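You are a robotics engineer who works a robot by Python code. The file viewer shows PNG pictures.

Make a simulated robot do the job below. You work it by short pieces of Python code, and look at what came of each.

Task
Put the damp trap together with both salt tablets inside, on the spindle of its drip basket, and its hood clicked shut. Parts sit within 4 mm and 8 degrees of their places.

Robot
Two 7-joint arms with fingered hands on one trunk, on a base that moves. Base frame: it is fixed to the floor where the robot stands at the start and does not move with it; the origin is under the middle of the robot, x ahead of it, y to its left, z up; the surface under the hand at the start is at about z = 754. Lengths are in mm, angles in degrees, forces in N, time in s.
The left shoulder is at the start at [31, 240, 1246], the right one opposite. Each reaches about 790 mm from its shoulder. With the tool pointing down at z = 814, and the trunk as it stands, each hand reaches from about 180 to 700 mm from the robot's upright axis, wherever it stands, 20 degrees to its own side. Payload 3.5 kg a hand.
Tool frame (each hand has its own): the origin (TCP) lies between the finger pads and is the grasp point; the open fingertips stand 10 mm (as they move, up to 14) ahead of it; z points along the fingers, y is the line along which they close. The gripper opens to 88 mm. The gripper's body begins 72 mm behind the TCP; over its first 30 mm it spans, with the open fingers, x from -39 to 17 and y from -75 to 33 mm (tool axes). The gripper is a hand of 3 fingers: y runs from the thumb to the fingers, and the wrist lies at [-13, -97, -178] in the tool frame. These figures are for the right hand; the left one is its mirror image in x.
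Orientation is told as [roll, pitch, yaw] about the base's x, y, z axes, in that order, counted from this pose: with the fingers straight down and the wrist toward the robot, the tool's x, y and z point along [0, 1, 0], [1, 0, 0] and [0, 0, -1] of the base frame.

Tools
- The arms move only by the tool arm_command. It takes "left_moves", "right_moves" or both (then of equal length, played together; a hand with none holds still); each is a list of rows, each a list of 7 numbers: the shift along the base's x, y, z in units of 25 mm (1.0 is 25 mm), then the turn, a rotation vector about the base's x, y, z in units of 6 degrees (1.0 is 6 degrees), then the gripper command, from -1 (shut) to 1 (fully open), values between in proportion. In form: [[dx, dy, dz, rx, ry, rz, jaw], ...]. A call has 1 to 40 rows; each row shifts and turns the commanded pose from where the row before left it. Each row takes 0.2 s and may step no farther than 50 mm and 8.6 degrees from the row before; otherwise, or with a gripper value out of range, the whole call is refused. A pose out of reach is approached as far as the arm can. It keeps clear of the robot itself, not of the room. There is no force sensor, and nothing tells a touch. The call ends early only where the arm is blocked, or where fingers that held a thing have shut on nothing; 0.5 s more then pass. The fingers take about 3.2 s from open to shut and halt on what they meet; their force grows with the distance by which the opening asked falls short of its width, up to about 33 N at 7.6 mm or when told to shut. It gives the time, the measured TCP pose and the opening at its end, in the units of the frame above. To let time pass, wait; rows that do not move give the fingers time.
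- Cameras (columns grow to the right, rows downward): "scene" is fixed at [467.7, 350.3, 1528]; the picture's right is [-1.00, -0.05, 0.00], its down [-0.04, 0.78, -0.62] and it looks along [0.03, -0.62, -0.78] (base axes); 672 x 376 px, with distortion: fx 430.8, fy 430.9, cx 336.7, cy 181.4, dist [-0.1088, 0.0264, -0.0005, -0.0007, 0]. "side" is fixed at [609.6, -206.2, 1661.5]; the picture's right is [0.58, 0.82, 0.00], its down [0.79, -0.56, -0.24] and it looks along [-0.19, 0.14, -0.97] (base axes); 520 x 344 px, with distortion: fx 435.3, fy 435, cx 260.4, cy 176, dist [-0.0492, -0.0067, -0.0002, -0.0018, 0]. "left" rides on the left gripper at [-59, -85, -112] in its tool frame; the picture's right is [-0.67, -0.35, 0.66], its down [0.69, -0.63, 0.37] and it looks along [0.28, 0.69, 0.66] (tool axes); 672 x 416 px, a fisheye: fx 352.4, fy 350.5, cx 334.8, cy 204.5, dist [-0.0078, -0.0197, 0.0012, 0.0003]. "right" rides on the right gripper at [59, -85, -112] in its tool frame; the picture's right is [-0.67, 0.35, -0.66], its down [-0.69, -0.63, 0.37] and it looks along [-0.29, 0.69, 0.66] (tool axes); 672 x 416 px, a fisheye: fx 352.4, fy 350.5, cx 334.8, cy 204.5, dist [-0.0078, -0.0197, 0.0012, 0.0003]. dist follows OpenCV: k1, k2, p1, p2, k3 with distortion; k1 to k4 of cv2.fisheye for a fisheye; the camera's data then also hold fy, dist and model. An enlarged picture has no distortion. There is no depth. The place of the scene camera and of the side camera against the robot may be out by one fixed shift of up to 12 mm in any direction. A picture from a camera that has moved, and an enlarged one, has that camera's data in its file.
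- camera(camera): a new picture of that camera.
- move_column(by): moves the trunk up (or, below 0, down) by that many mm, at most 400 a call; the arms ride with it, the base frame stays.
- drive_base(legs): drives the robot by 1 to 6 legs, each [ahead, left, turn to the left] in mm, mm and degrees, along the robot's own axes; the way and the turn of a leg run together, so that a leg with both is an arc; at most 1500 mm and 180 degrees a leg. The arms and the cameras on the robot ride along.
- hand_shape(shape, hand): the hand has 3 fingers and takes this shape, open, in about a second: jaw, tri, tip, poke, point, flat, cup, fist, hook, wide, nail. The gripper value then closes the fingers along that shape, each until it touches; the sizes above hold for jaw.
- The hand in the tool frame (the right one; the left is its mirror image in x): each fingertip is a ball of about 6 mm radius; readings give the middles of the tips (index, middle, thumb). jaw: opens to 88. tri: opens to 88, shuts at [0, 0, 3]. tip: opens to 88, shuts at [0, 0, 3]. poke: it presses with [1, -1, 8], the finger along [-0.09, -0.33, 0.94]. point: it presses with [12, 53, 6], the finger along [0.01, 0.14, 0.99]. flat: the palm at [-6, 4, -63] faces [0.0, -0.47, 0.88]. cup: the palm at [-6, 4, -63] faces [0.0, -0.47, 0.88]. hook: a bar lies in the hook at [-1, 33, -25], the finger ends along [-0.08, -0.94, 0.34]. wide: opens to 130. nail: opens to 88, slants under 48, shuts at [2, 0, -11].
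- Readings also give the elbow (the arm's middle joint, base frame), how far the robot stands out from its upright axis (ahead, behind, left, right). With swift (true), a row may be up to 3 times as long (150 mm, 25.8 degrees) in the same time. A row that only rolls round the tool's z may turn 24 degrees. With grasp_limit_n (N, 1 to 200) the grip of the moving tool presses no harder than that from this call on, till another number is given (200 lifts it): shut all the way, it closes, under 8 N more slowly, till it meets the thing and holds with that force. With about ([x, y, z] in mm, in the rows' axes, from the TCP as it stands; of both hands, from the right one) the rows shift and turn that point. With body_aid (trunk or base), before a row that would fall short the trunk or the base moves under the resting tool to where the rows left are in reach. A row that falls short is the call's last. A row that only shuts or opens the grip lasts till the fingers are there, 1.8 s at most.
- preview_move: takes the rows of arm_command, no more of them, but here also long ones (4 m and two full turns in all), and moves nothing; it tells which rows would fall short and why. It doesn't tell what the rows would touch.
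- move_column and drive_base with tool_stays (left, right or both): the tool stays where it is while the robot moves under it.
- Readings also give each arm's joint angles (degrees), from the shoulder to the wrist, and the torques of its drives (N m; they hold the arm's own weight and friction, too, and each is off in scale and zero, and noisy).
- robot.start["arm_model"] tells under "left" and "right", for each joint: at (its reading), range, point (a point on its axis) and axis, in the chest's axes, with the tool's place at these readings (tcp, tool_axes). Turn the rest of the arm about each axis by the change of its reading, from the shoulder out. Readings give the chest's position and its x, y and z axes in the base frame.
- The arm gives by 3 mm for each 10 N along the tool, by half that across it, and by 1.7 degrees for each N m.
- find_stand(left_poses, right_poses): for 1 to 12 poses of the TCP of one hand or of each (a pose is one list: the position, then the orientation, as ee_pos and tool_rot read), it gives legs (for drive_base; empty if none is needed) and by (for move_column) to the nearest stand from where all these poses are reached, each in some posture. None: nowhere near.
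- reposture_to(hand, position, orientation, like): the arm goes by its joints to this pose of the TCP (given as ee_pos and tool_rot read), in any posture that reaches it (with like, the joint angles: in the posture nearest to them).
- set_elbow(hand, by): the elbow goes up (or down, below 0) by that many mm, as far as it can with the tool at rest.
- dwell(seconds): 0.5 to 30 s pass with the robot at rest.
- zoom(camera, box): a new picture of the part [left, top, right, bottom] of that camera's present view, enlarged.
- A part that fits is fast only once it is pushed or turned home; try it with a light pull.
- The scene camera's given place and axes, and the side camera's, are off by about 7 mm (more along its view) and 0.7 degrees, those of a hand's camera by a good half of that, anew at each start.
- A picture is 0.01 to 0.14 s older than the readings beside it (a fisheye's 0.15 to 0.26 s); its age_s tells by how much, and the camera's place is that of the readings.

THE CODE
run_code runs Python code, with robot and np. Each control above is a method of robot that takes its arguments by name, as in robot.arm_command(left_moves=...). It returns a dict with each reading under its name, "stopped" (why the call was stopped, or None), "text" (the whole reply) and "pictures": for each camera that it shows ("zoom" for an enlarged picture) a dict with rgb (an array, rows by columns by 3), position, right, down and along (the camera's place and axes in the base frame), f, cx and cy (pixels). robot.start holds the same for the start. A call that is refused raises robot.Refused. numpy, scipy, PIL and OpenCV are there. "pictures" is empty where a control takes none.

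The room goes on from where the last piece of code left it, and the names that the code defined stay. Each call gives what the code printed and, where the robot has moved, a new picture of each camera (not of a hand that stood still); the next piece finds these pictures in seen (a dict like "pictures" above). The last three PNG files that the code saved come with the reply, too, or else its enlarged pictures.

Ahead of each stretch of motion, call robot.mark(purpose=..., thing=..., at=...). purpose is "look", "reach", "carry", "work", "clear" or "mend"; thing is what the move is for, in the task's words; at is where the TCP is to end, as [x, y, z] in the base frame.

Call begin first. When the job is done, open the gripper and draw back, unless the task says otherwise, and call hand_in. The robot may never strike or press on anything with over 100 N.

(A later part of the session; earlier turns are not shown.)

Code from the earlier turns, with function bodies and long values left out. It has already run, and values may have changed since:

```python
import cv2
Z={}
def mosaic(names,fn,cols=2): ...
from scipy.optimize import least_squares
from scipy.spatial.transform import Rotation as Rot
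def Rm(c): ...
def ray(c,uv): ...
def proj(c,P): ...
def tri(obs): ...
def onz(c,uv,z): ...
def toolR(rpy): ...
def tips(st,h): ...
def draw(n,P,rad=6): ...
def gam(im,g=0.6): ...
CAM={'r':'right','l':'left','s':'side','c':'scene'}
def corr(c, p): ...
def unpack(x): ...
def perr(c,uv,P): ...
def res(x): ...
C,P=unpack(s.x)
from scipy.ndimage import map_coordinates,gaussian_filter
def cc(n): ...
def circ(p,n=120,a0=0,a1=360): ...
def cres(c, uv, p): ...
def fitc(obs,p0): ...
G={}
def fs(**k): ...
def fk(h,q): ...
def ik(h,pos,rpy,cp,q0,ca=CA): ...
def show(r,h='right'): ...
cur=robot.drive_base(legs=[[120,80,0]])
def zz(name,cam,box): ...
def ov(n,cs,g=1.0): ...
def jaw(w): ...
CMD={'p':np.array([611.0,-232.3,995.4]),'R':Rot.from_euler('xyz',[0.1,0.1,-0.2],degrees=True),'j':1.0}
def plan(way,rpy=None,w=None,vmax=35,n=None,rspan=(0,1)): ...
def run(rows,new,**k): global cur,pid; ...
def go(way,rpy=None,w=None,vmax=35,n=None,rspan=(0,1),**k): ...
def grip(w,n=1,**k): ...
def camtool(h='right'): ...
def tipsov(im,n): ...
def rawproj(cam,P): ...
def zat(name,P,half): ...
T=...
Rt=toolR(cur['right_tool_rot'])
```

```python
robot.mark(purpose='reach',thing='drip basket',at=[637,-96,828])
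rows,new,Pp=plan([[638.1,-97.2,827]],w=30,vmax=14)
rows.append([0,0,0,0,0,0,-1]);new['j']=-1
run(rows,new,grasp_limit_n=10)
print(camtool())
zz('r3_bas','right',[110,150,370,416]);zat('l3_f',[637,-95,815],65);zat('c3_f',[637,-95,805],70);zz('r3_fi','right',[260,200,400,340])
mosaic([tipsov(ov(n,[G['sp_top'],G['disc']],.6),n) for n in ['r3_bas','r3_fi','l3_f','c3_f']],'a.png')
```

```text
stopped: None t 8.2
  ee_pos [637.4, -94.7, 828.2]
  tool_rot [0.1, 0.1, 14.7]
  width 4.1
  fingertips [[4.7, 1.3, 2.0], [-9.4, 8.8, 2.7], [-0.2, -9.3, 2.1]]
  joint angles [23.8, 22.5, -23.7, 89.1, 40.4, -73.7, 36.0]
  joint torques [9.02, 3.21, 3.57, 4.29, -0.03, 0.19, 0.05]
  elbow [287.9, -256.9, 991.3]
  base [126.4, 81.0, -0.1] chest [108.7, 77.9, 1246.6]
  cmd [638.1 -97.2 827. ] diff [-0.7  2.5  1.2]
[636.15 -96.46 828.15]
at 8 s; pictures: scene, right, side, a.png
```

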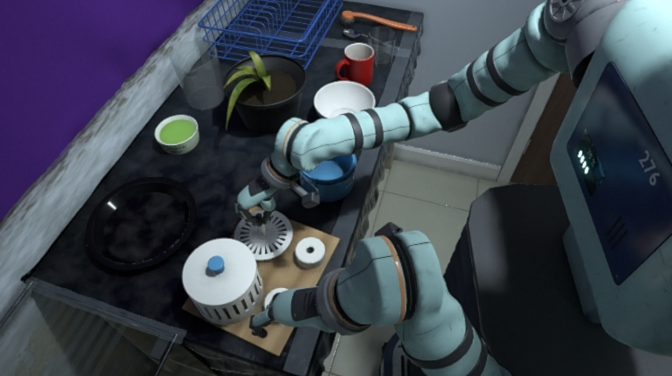

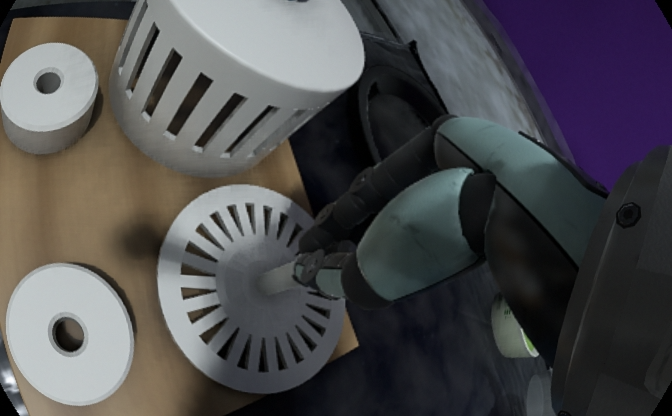

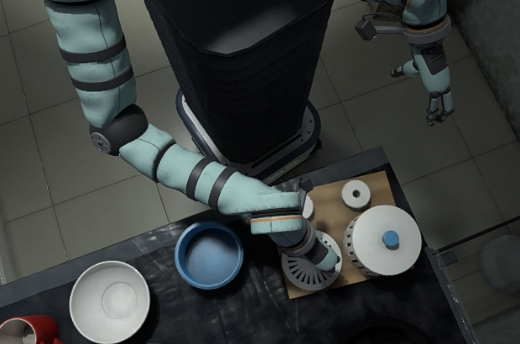

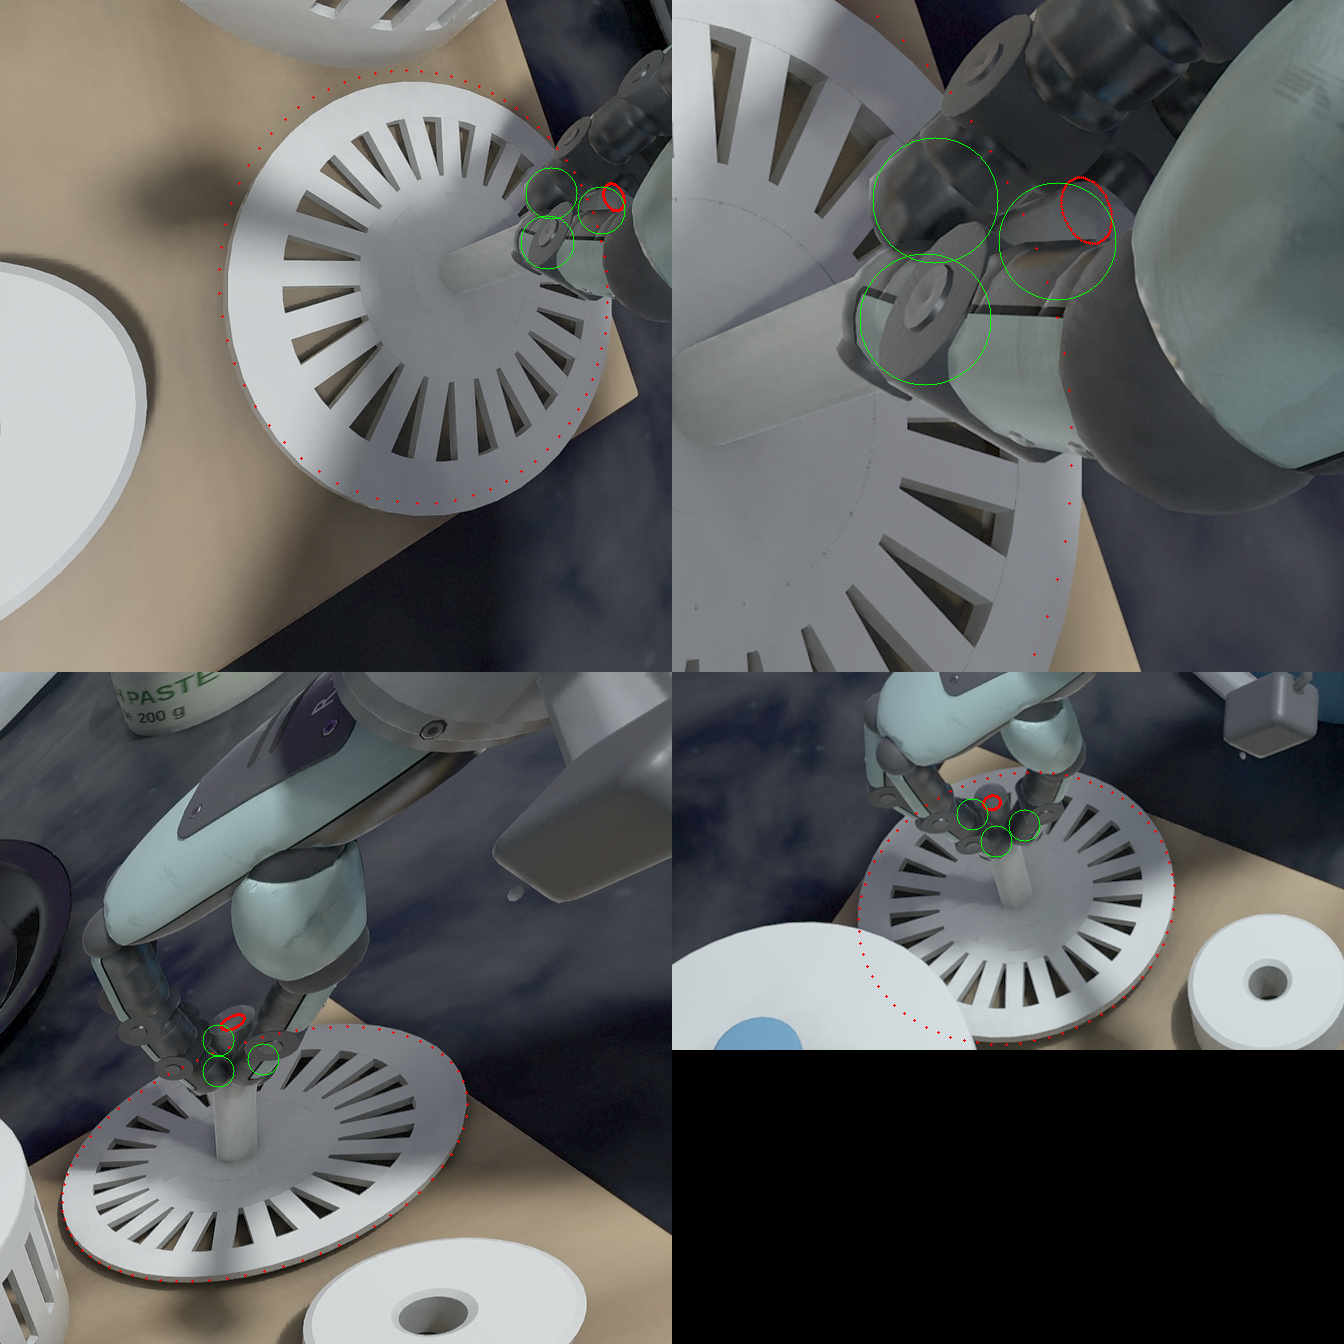

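```python
robot.mark(purpose='carry',thing='drip basket',at=[517,-255,887])
go([[638.1,-97.2,850]],vmax=12)
print(camtool())
zz('r4_bas','right',[140,170,380,410]);zat('l4_f',[637,-97,820],70);zat('c4_f',[637,-97,815],70);zat('s4_f',[637,-97,795],70)
D=G['disc']+[0.7,-2.5,23,0]
mosaic([ov(n,[D],.7) for n in ['r4_bas','s4_f','l4_f','c4_f']],'a.png')
```

```text
stopped: None t 9.3
  ee_pos [637.6, -94.3, 851.8]
  tool_rot [0.1, 0.1, 14.7]
  width 0.5
  fingertips [[5.8, -1.1, 2.5], [-9.9, 8.7, 4.5], [-0.2, -9.3, 2.1]]
  joint angles [24.4, 22.9, -22.5, 92.7, 42.8, -78.9, 38.0]
  joint torques [9.56, 3.45, 3.77, 4.13, -0.12, 0.31, 0.04]
  elbow [291.0, -261.0, 994.9]
  base [126.4, 81.0, -0.1] chest [108.9, 77.9, 1246.5]
  cmd [638.1 -97.2 850. ] diff [-0.5  2.9  1.8]
[636.05 -94.56 852.45]
at 9 s; pictures: scene, right, side, a.png
```

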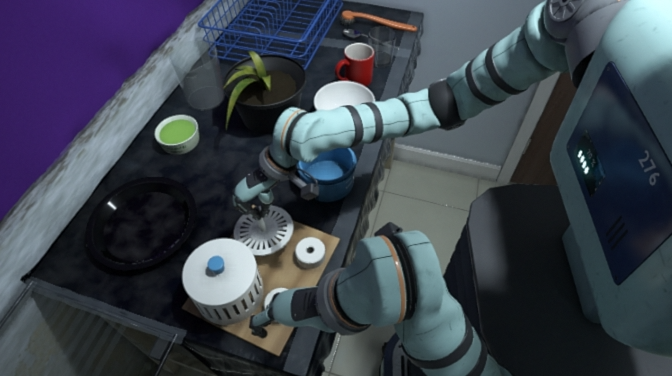

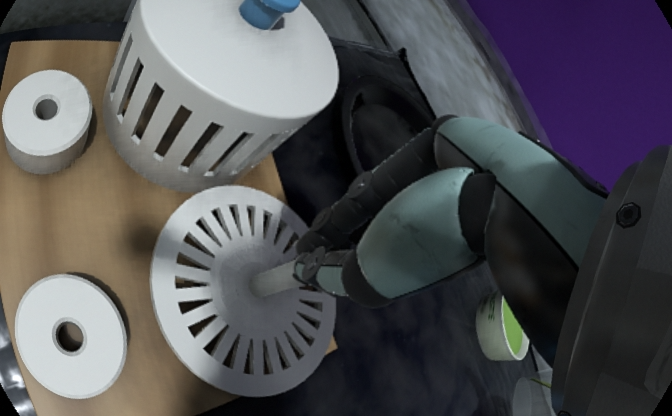

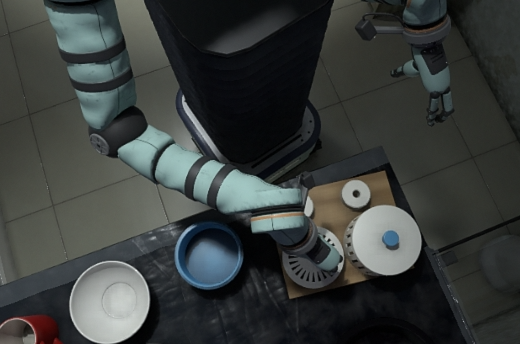

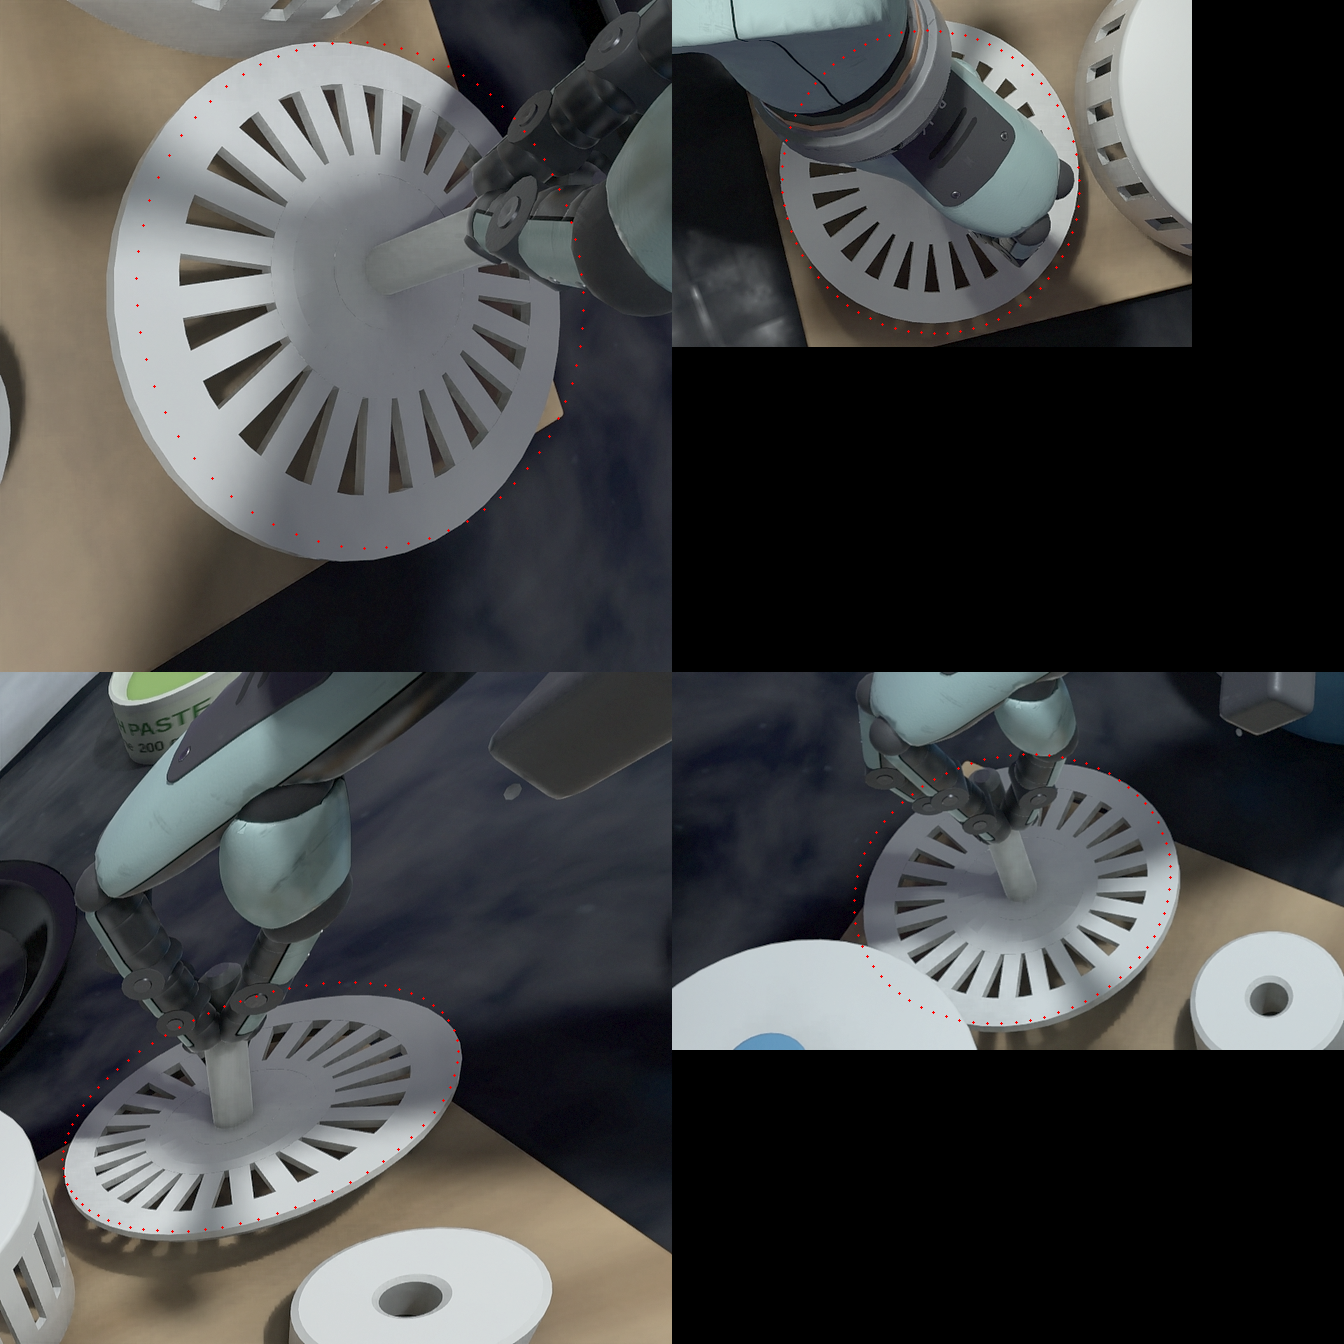

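```python
def frame(p):
    # p: x,y,z,r,tx,ty (turn about base x and y, degrees)
    return Rot.from_rotvec(np.radians([p[4],p[5],0])).as_matrix() if len(p)>4 else np.eye(3)
def circ(p,n=120,a0=0,a1=360):
    t=np.radians(np.linspace(a0,a1,n,endpoint=False))
    return np.array(p[:3])+p[3]*np.stack([np.cos(t),np.sin(t),0*t],1)@frame(p).T
def cres(c,uv,p):
    uv=np.asarray(uv,float);Q=frame(p)
    d=np.c_[(uv[:,0]-c['cx'])/c['f'],(uv[:,1]-c['cy'])/c['f'],np.ones(len(uv))]@Rm(c)@Q
    d/=np.linalg.norm(d,axis=1)[:,None];o=(c['position']-np.array(p[:3]))@Q
    v=(o+d*(-o[2]/d[:,2])[:,None])[:,:2];rr=np.linalg.norm(v,axis=1);nn=np.c_[v/rr[:,None],np.zeros(len(v))]
    t=np.c_[-nn[:,1],nn[:,0],nn[:,2]];m=np.cross(t,d);m/=np.linalg.norm(m,axis=1)[:,None]
    return (rr-p[3])*np.abs((m*nn).sum(1))
def edges(n,p,win=4,N=120,a0=0,a1=360,thr=2.5,sign=0,c=None):
    c=c or cc(n);im=Z[n]['rgb'].astype(float);im=np.stack([gaussian_filter(255*(im[...,i]/255)**.7,.8) for i in range(3)],-1)
    u=proj(c,circ(p,N,a0,a1));u2=proj(c,circ(p,N,a0+.1,a1+.1));t=u2-u;t/=np.linalg.norm(t,axis=1)[:,None];nr=np.c_[t[:,1],-t[:,0]]
    nr*=np.sign(((u-proj(c,np.array(p[:3])))*nr).sum(1))[:,None]
    s=np.arange(-win-1,win+1.01,.25);out=[];H,W=im.shape[:2]
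    for a,b,tt in zip(u,nr,t):
        if not(win+2<a[0]<W-win-3 and win+2<a[1]<H-win-3): continue
        pr=0
        for k in (-1.5,0,1.5):
            q=a+k*tt+s[:,None]*b;pr=pr+np.stack([map_coordinates(im[...,i],[q[:,1],q[:,0]],order=1) for i in range(3)],1)/3
        g=(pr[4:]-pr[:-4]);g=np.linalg.norm(g,axis=1)/1.73 if sign==0 else sign*g.mean(1)
        i=np.argmax(g)
        if g[i]>thr and 0<i<len(g)-1: out.append(a+s[i+2]*b)
    return np.array(out).reshape(-1,2)
def fitg(obs,p0,free):
    p0=np.array(p0,float)
    def mk(x):
        p=p0.copy();p[free]=x;return p
    cs={n:cc(n) for n,_ in obs}
    s=least_squares(lambda x:np.concatenate([cres(cs[n],uv,mk(x)) for n,uv in obs if len(uv)]),p0[free],loss='soft_l1',f_scale=.2)
    return mk(s.x),np.median(np.abs(s.fun))
ob=[('r4_bas',[(114,285),(328,42),(345,560),(559,320),(500,468),(450,80)]),('s4_f',[(107,180),(255,323),(406,170),(300,26),(365,272),(150,280)]),('l4_f',[(65,495),(170,560),(462,390),(375,323),(350,510),(130,410)]),('c4_f',[(191,250),(507,205),(340,354),(410,94),(230,160),(450,313)])]
D,e=fitg(ob,[637,-98,795,60,0,0],[0,1,2,4,5]);print(D,e)
for it in range(2):
    ob=[(n,edges(n,D,4)) for n,_ in ob];D,e=fitg(ob,D,[0,1,2,4,5]);print(D,e,[len(u) for _,u in ob])
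print(fitg(ob,D,[0,1,2,3,4,5]))
for o in ob: print(o[0],fitg([o],D,[0,1,2,4,5]))
def spindle(D,z,r): return np.r_[D[:3]+frame(D)[:,2]*z,r,D[4:6]]
mosaic([ov(n,[D,spindle(D,0,6),spindle(D,66,6)],.7) for n in ['r4_bas','s4_f','l4_f','c4_f']],'a.png')
```

```text
[635.51 -96.92 795.06  60.     2.84   5.75] 0.42047745350186305
[635.65 -96.81 795.21  60.     2.48   4.77] 0.3292807180378543 [91, 95, 102, 91]
[635.5  -96.78 795.12  60.     2.35   4.15] 0.2694968911890121 [100, 95, 103, 83]
(array([635.5 , -96.74, 795.24,  59.83,   2.27,   4.  ]), np.float64(0.24243200396385092))
r4_bas (array([635.08, -96.69, 795.04,  60.  ,   1.85,   4.59]), np.float64(0.04360073791532139))
s4_f (array([635.62, -96.28, 791.32,  60.  ,   2.72,   3.77]), np.float64(0.0352922705505503))
l4_f (array([636.39, -96.92, 794.65,  60.  ,   2.28,   4.42]), np.float64(0.14582045969975266))
c4_f (array([636.42, -99.16, 791.89,  60.  ,   2.62,   3.49]), np.float64(0.11656545911156246))
at 9 s; pictures: a.png
```

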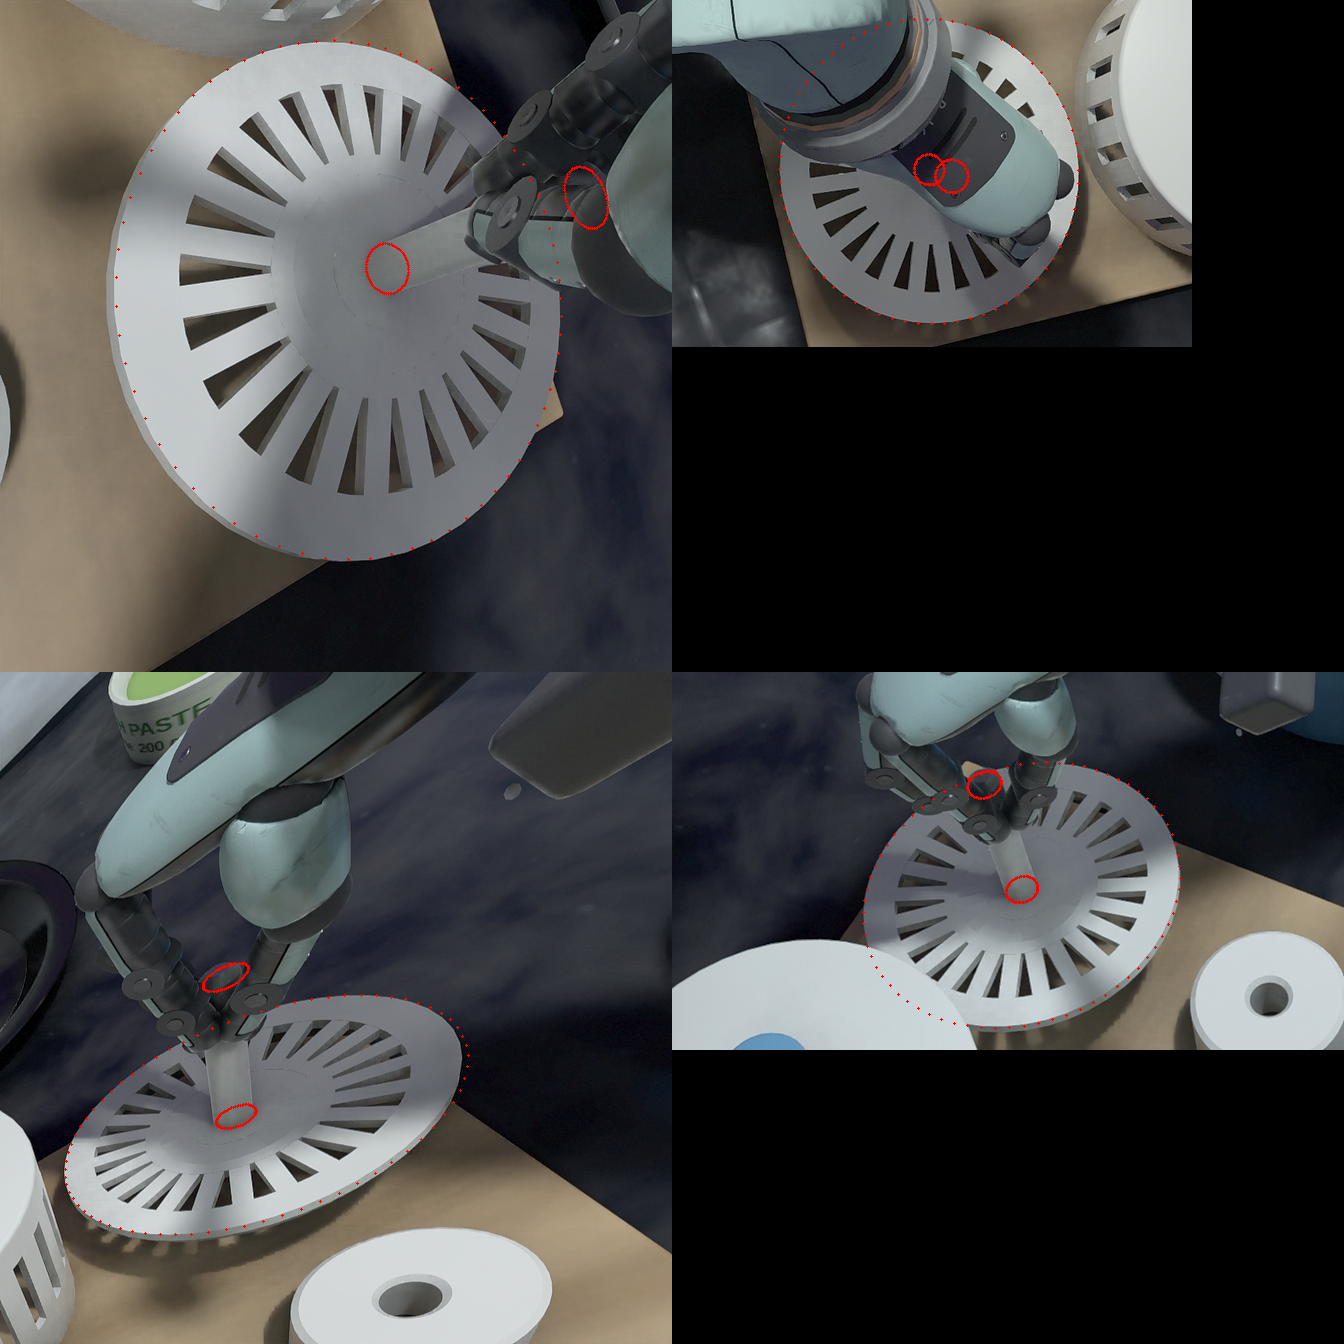

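```python
Q=Rot.from_rotvec(np.radians([-2.2,-4.2,0]))
off=Q.apply(D[:3]-CMD['p']);rpy=(Q*CMD['R']).as_euler('xyz',degrees=True)
TUB=np.array([518.7,-257.7])
tgt=np.r_[TUB,851]-off;print(off,rpy,tgt)
rows,new,Pp=plan([[636,-102,935],[tgt[0]+5,tgt[1]+7,935],tgt],rpy,vmax=26)
print(Pp);print(robot.preview_move(right_moves=rows)['text'])
robot.mark(purpose='carry',thing='drip basket',at=[float(tgt[0]),float(tgt[1]),887])
run(rows,new)
print(camtool())
zz('r5_bas','right',[110,150,380,416]);zat('c5_f',[519,-258,835],75);zat('s5_f',[519,-258,840],75)
D=np.r_[TUB,851,60,0,0]
mosaic([ov(n,[D,G['tub_fl']],.7) for n in ['r5_bas','s5_f','c5_f']],'a.png')
```

```text
[  1.43  -1.69 -54.9 ] [-3.22 -3.49 15.1 ] [ 517.27 -256.01  905.9 ]
[[ 638.1   -97.2   850.  ]
 [ 637.8   -97.76  857.39]
 [ 636.74  -99.44  869.72]
 [ 633.98 -103.4   885.7 ]
 [ 628.21 -111.29  903.2 ]
 [ 618.41 -124.34  918.73]
 [ 605.15 -141.74  929.18]
 [ 590.14 -161.27  934.12]
 [ 574.76 -181.16  934.96]
 [ 559.9  -200.39  934.01]
 [ 546.16 -218.2   931.56]
 [ 534.2  -233.74  927.22]
 [ 524.88 -245.91  920.67]
 [ 519.24 -253.35  912.5 ]
 [ 517.27 -256.01  905.9 ]]
every row is in reach
right fingertips at the last pose, as now bent (base frame): [[514.0, -250.0, 904.0], [528.0, -262.0, 905.0], [508.0, -257.0, 905.0]]
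stopped: None t 12.4
  ee_pos [515.5, -252.6, 909.9]
  tool_rot [-3.2, -3.3, 14.8]
  width 0.1
  fingertips [[3.7, -2.2, 1.9], [-9.4, 8.2, 3.9], [-0.3, -8.9, 3.5]]
  joint angles [-3.6, 41.3, -0.2, 122.2, 59.7, -80.2, 27.8]
  joint torques [3.78, 6.43, 4.49, 3.77, -0.11, 0.26, 0.08]
  elbow [144.3, -359.3, 1016.5]
  base [126.4, 81.0, -0.1] chest [108.5, 76.2, 1246.8]
  cmd [ 517.27 -256.01  905.9 ] diff [-1.77  3.41  4.  ]
[ 515.33 -254.23  909.34]
at 12 s; pictures: scene, right, side, a.png
```

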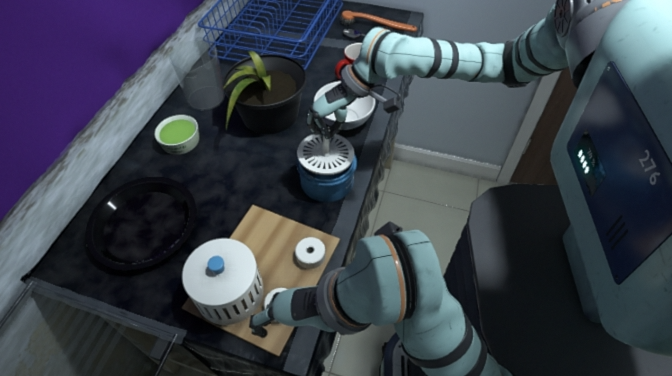

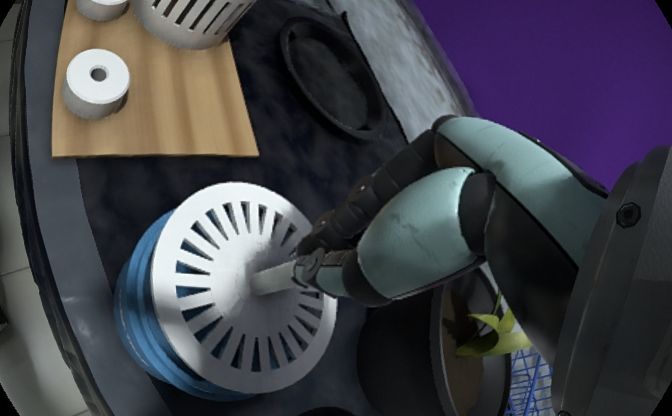

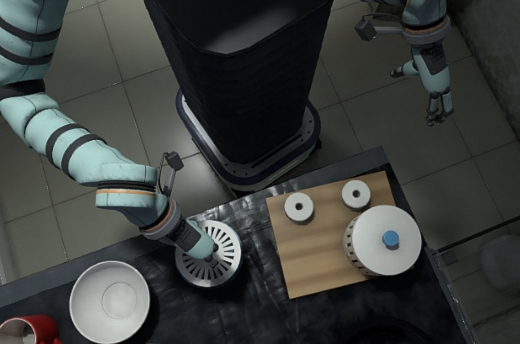

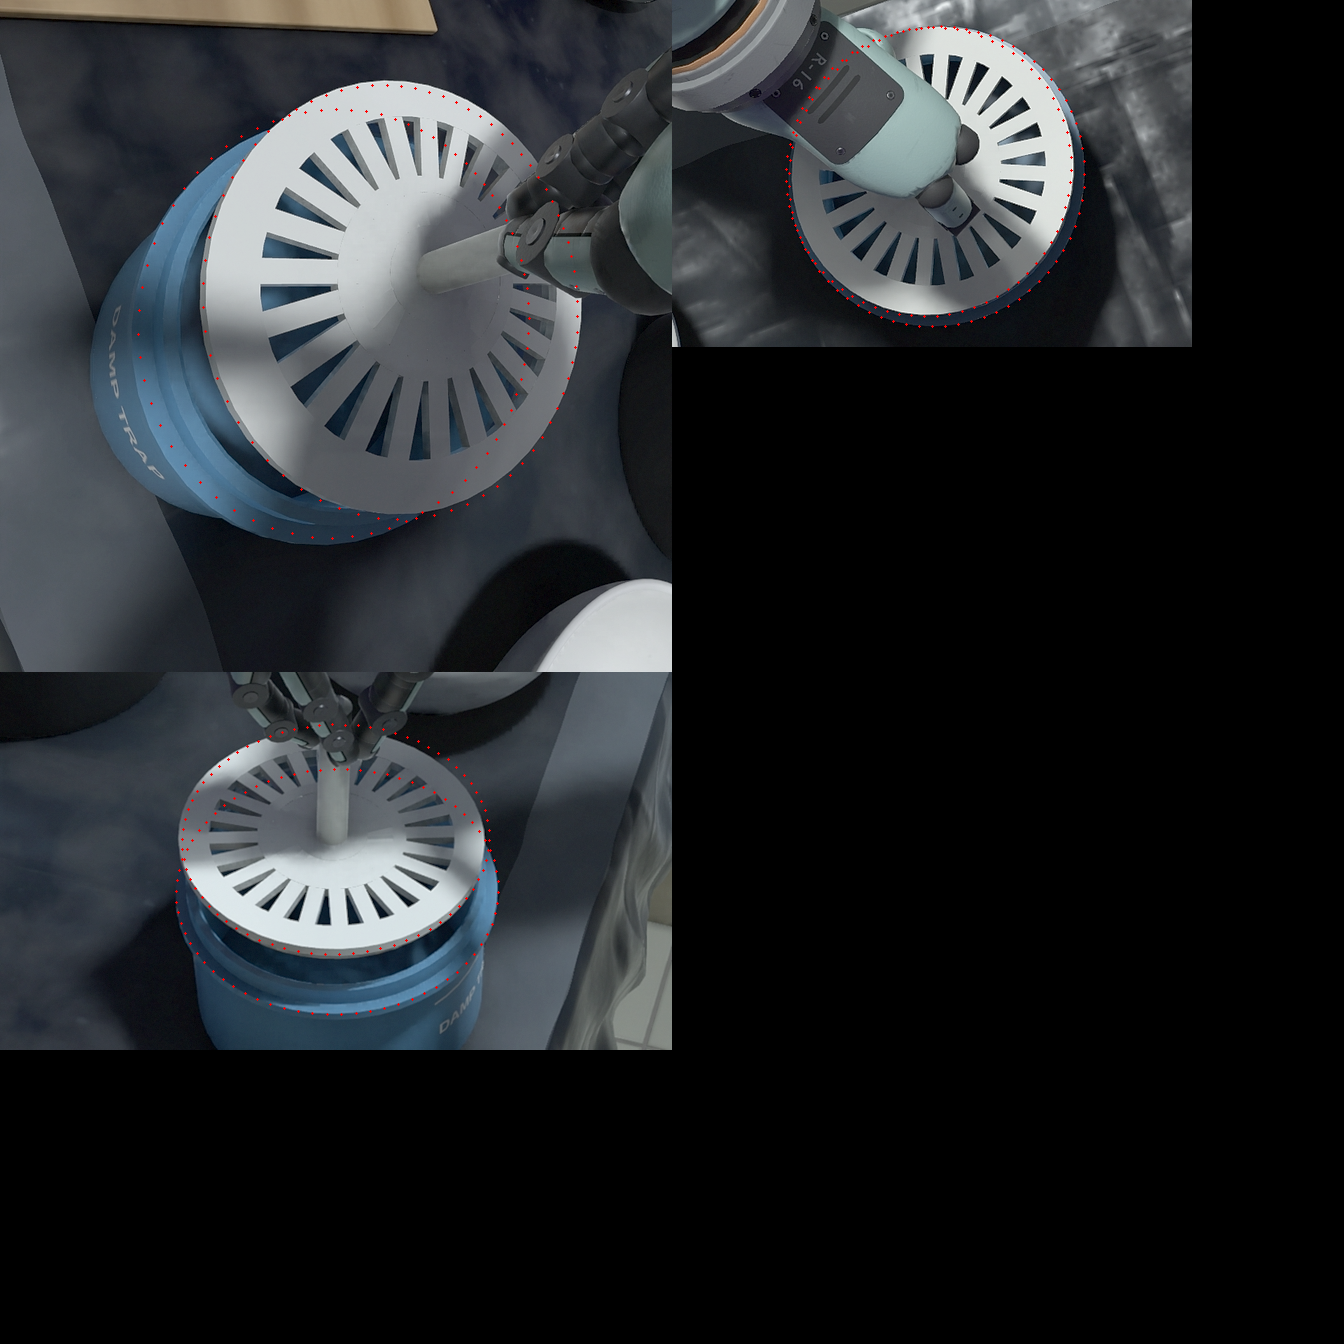

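```python
DEL={}
def cc(n):
    c=corr(Z[n],C[n[0]]);k=(n[0],Z[n]['pose'])
    return corr(c,DEL[k]) if k in DEL else c
def solve(spec,par,free,wins=(6,4,3),sig=(1.2,.12),man=[],verbose=True):
    # spec: (picture, function of par giving a circle, edge options)
    par=dict(par);ks=sorted({(s[0][0],Z[s[0]]['pose']) for s in list(spec)+list(man) if s[0][0] in 'rl'})
    for k in ks: DEL.setdefault(k,np.zeros(6))
    for w in wins:
        ob=[(n,f,edges(n,f(par),w,**o)) for n,f,o in spec] if w else []
        ob=[o for o in ob if len(o[2])]+[(n,f,np.array(u,float)) for n,f,u in (man if not w else [])]
        def F(x):
            q=dict(par);q.update(zip(free,x));r=[]
            for i,k in enumerate(ks):
                DEL[k]=x[len(free)+6*i:len(free)+6*i+6].copy();r.append(.2*DEL[k]/np.repeat(sig,3))
            cs={n:cc(n) for n in {o[0] for o in ob}}
            return np.concatenate(r+[cres(cs[n],u,f(q)) for n,f,u in ob])
        s=least_squares(F,np.concatenate([[par[k] for k in free]]+[DEL[k] for k in ks]),loss='cauchy' if w else 'soft_l1',f_scale=.3)
        F(s.x);par.update(zip(free,s.x))
    if verbose:
        print({k:round(float(par[k]),2) for k in free});print({k:DEL[k] for k in ks})
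        print([(n,len(u),round(float(np.median(np.abs(cres(cc(n),u,f(par))))),2)) for n,f,u in ob])
    return par
M=dict(tx=518.7,ty=-257.7,zr=828,ri=56.2,ro=60,zf=820,rf=64.7,zfl=757.8,rfl=56.2,zb=754,rb=60)
t_in=lambda q:[q['tx'],q['ty'],q['zr'],q['ri']]
t_out=lambda q:[q['tx'],q['ty'],q['zr'],q['ro']]
t_fl=lambda q:[q['tx'],q['ty'],q['zf'],q['rf']]
t_floor=lambda q:[q['tx'],q['ty'],q['zfl'],q['rfl']]
t_bot=lambda q:[q['tx'],q['ty'],q['zb'],q['rb']]
spec=[(n,f,{}) for n in ['r_tub','s_tub','c_tub'] for f in (t_in,t_out)]+[('s_tub',t_fl,{}),('c_tub',t_fl,dict(a0=-20,a1=200,N=70)),('r_tub',t_fl,dict(a0=70,a1=290,N=70)),('r_tub',t_floor,dict(a0=-90,a1=90,N=50)),('c_tub',t_floor,dict(a0=220,a1=320,N=30)),('s_tub',t_floor,dict(a0=130,a1=290,N=40)),('c_tub',t_bot,dict(a0=30,a1=160,N=40)),('r_tub',t_bot,dict(a0=130,a1=230,N=30))]
M=solve(spec,M,list(M),wins=(3,2.5,2))
mosaic([ov(n,[f(M) for f in (t_in,t_out,t_fl,t_floor,t_bot)],.7) for n in ['r_tub','r_rim','s_tub','c_tub']],'a.png')
```

```text
{'tx': 518.64, 'ty': -258.09, 'zr': 827.58, 'ri': 55.98, 'ro': 60.15, 'zf': 820.31, 'rf': 64.7, 'zfl': 757.32, 'rfl': 56.44, 'zb': 754.71, 'rb': 60.37}
{('r', 0): array([-0.37, -0.36, -0.39, -0.04,  0.07, -0.23])}
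[('r_tub', 116, 0.08), ('r_tub', 112, 0.16), ('s_tub', 80, 0.29), ('s_tub', 93, 0.22), ('c_tub', 120, 0.47), ('c_tub', 114, 0.4), ('s_tub', 119, 0.18), ('c_tub', 70, 0.42), ('r_tub', 69, 0.06), ('r_tub', 46, 0.01), ('c_tub', 28, 0.16), ('s_tub', 40, 0.11), ('c_tub', 40, 0.31), ('r_tub', 30, 0.03)]
at 12 s; pictures: a.png
```

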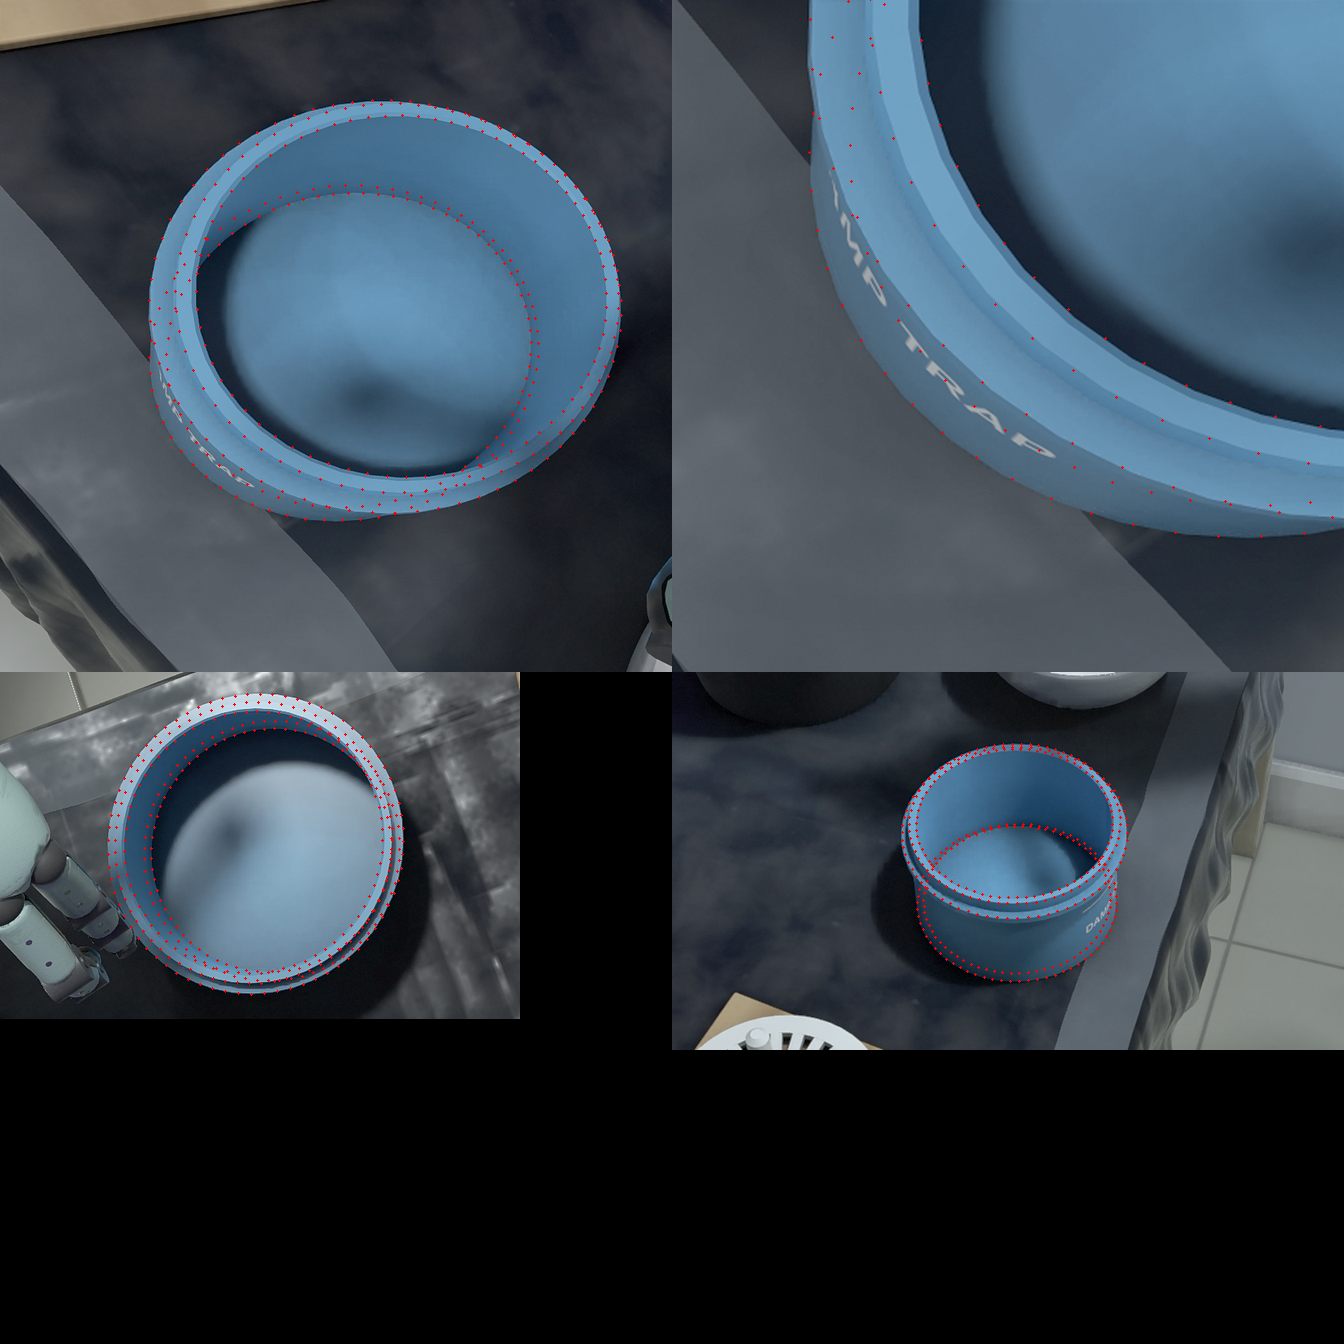

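```python
M.update(dx=518.7,dy=-257.7,dz=852,dr=60,da=0,db=0)
d_top=lambda q:[q['dx'],q['dy'],q['dz'],q['dr'],q['da'],q['db']]
d_sp0=lambda q:spindle(np.array(d_top(q)),0,6)
man=[('r5_bas',d_top,[(206,290),(388,81),(581,310),(400,513),(270,127),(530,445),(265,450)]),('s5_f',d_top,[(120,180),(262,315),(402,170),(270,27),(360,272)]),('c5_f',d_top,[(179,165),(486,170),(335,277),(240,77),(430,82)]),
('r5_bas',t_fl,[(131,330),(325,545),(180,190),(240,135)]),('r5_bas',t_bot,[(91,370),(200,515),(120,465)]),('r5_bas',t_in,[(179,320),(280,492)])]
M=solve([],M,['dx','dy','dz','da','db'],wins=(0,),man=man)
spec=[(n,d_top,{}) for n in ['r5_bas','s5_f','c5_f']]+[('r5_bas',t_fl,dict(a0=80,a1=250,N=60)),('r5_bas',t_bot,dict(a0=120,a1=210,N=40)),('r5_bas',t_in,dict(a0=110,a1=220,N=40))]
M=solve(spec,M,['dx','dy','dz','da','db'],wins=(3,2.5))
mosaic([ov(n,[f(M) for f in (t_in,t_fl,t_bot,d_top,d_sp0)],.7) for n in ['r5_bas','s5_f','c5_f']],'a.png')
```

```text
{'dx': 519.99, 'dy': -256.43, 'dz': 852.89, 'da': 2.49, 'db': -1.45}
{('r', 5): array([ 0.07, -0.46,  0.96,  0.13,  0.15,  0.02])}
[('r5_bas', 7, 0.79), ('s5_f', 5, 0.19), ('c5_f', 5, 0.09), ('r5_bas', 4, 0.25), ('r5_bas', 3, 0.42), ('r5_bas', 2, 0.72)]
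{'dx': 519.85, 'dy': -256.28, 'dz': 852.85, 'da': 3.05, 'db': -2.61}
{('r', 5): array([ 1.29, -2.71,  0.26, -0.01, -0.09, -0.45])}
[('r5_bas', 70, 0.19), ('s5_f', 98, 0.48), ('c5_f', 111, 0.18), ('r5_bas', 44, 0.18), ('r5_bas', 40, 0.06), ('r5_bas', 21, 0.34)]
at 12 s; pictures: a.png
```

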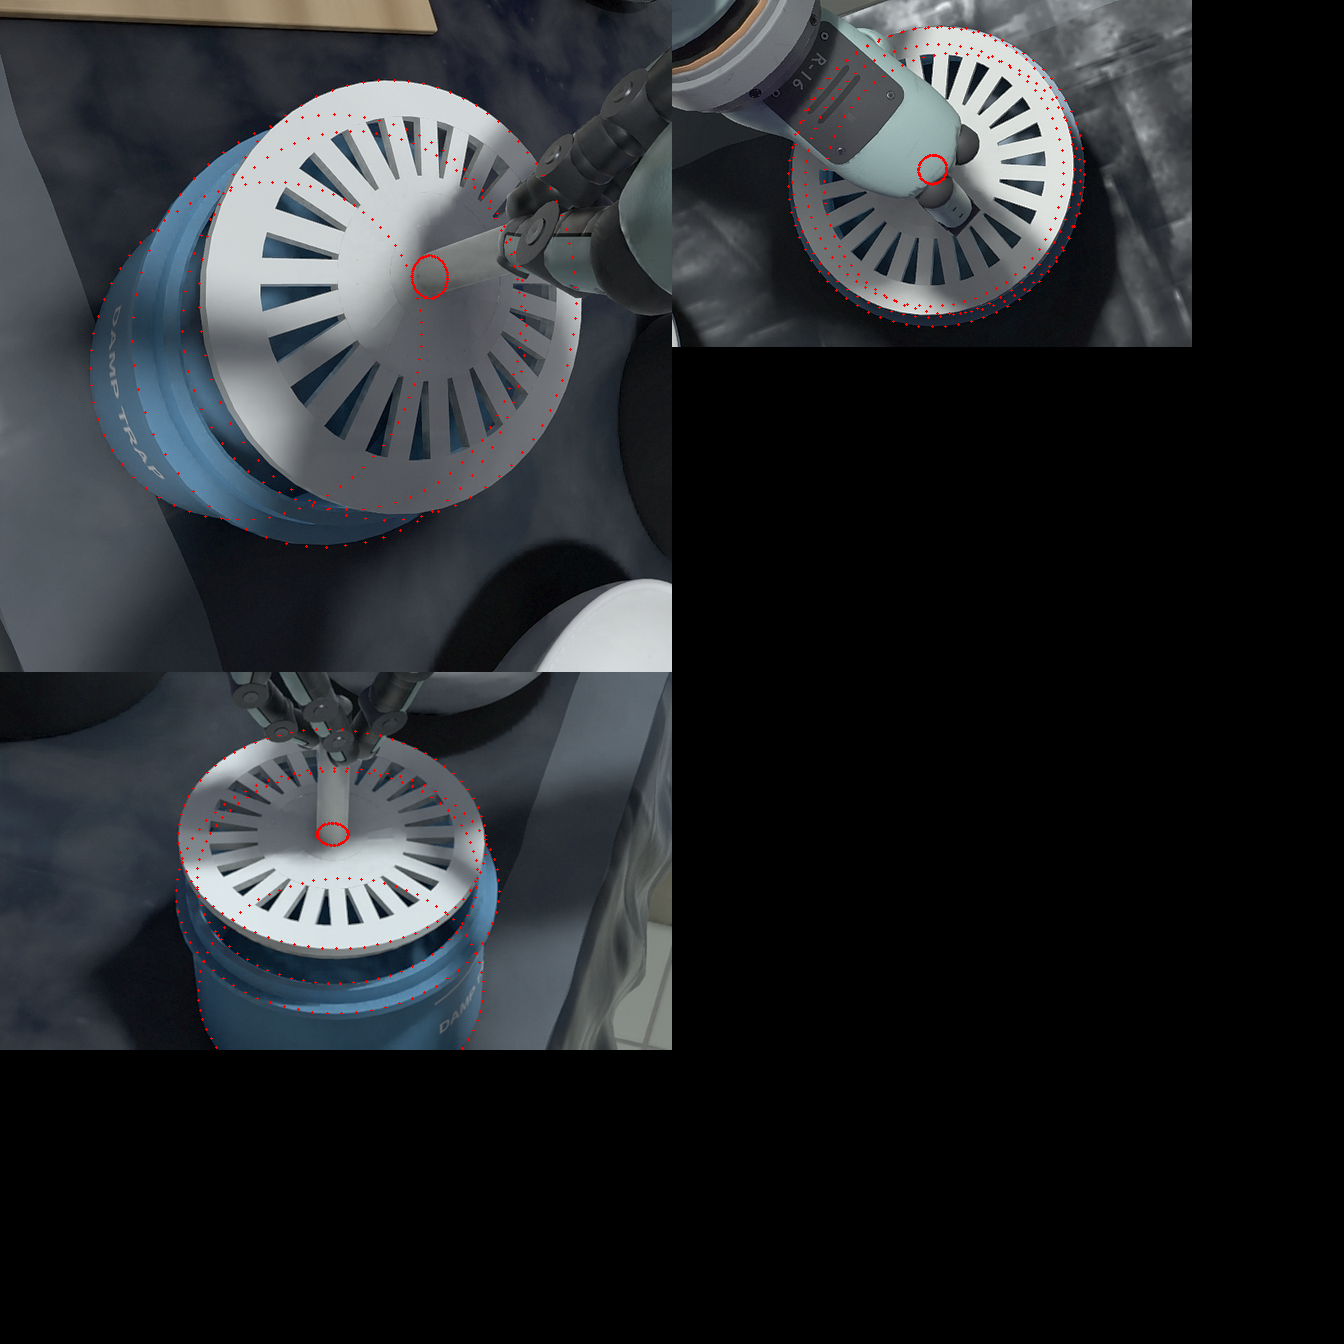

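```python
DEL[('r',5)]=np.zeros(6)
zz('r5_b2','right',[140,170,380,410]);zat('c5_sp',[519,-257,885],50)
D5=np.array(d_top(M))
for w in (8,5,3,2):
    D5,e=fitg([('r5_b2',edges('r5_b2',D5,w))],D5,[0,1,2,4,5]);print(D5,e)
for n in ['c5_f','s5_f']:
    Dq=np.array(d_top(M))
    for w in (3,2):
        Dq,e=fitg([(n,edges(n,Dq,w))],Dq,[0,1,2,4,5])
    print(n,Dq,e)
mosaic([ov('r5_b2',[D5,spindle(D5,0,6),spindle(D5,30,6),spindle(D5,65,6)],.7),gam(Z['r4_bas']['rgb'],.7),ov('c5_sp',[D5,spindle(D5,0,6),spindle(D5,30,6),spindle(D5,65,6)],.7)],'a.png')
```

```text
[ 519.44 -257.35  850.74   60.      0.29   -3.15] 0.12537962751190787
[ 519.31 -257.28  851.07   60.      0.55   -3.07] 0.11960174082365993
[ 519.32 -257.25  851.02   60.      0.47   -3.14] 0.11899708143030527
[ 519.31 -257.19  851.05   60.      0.35   -3.16] 0.08973956544448142
c5_f [ 520.52 -259.94  848.77   60.      2.55   -2.43] 0.057850532479282776
s5_f [ 518.82 -256.36  850.16   60.      2.88   -2.88] 0.08541143828339562
at 12 s; pictures: a.png
```

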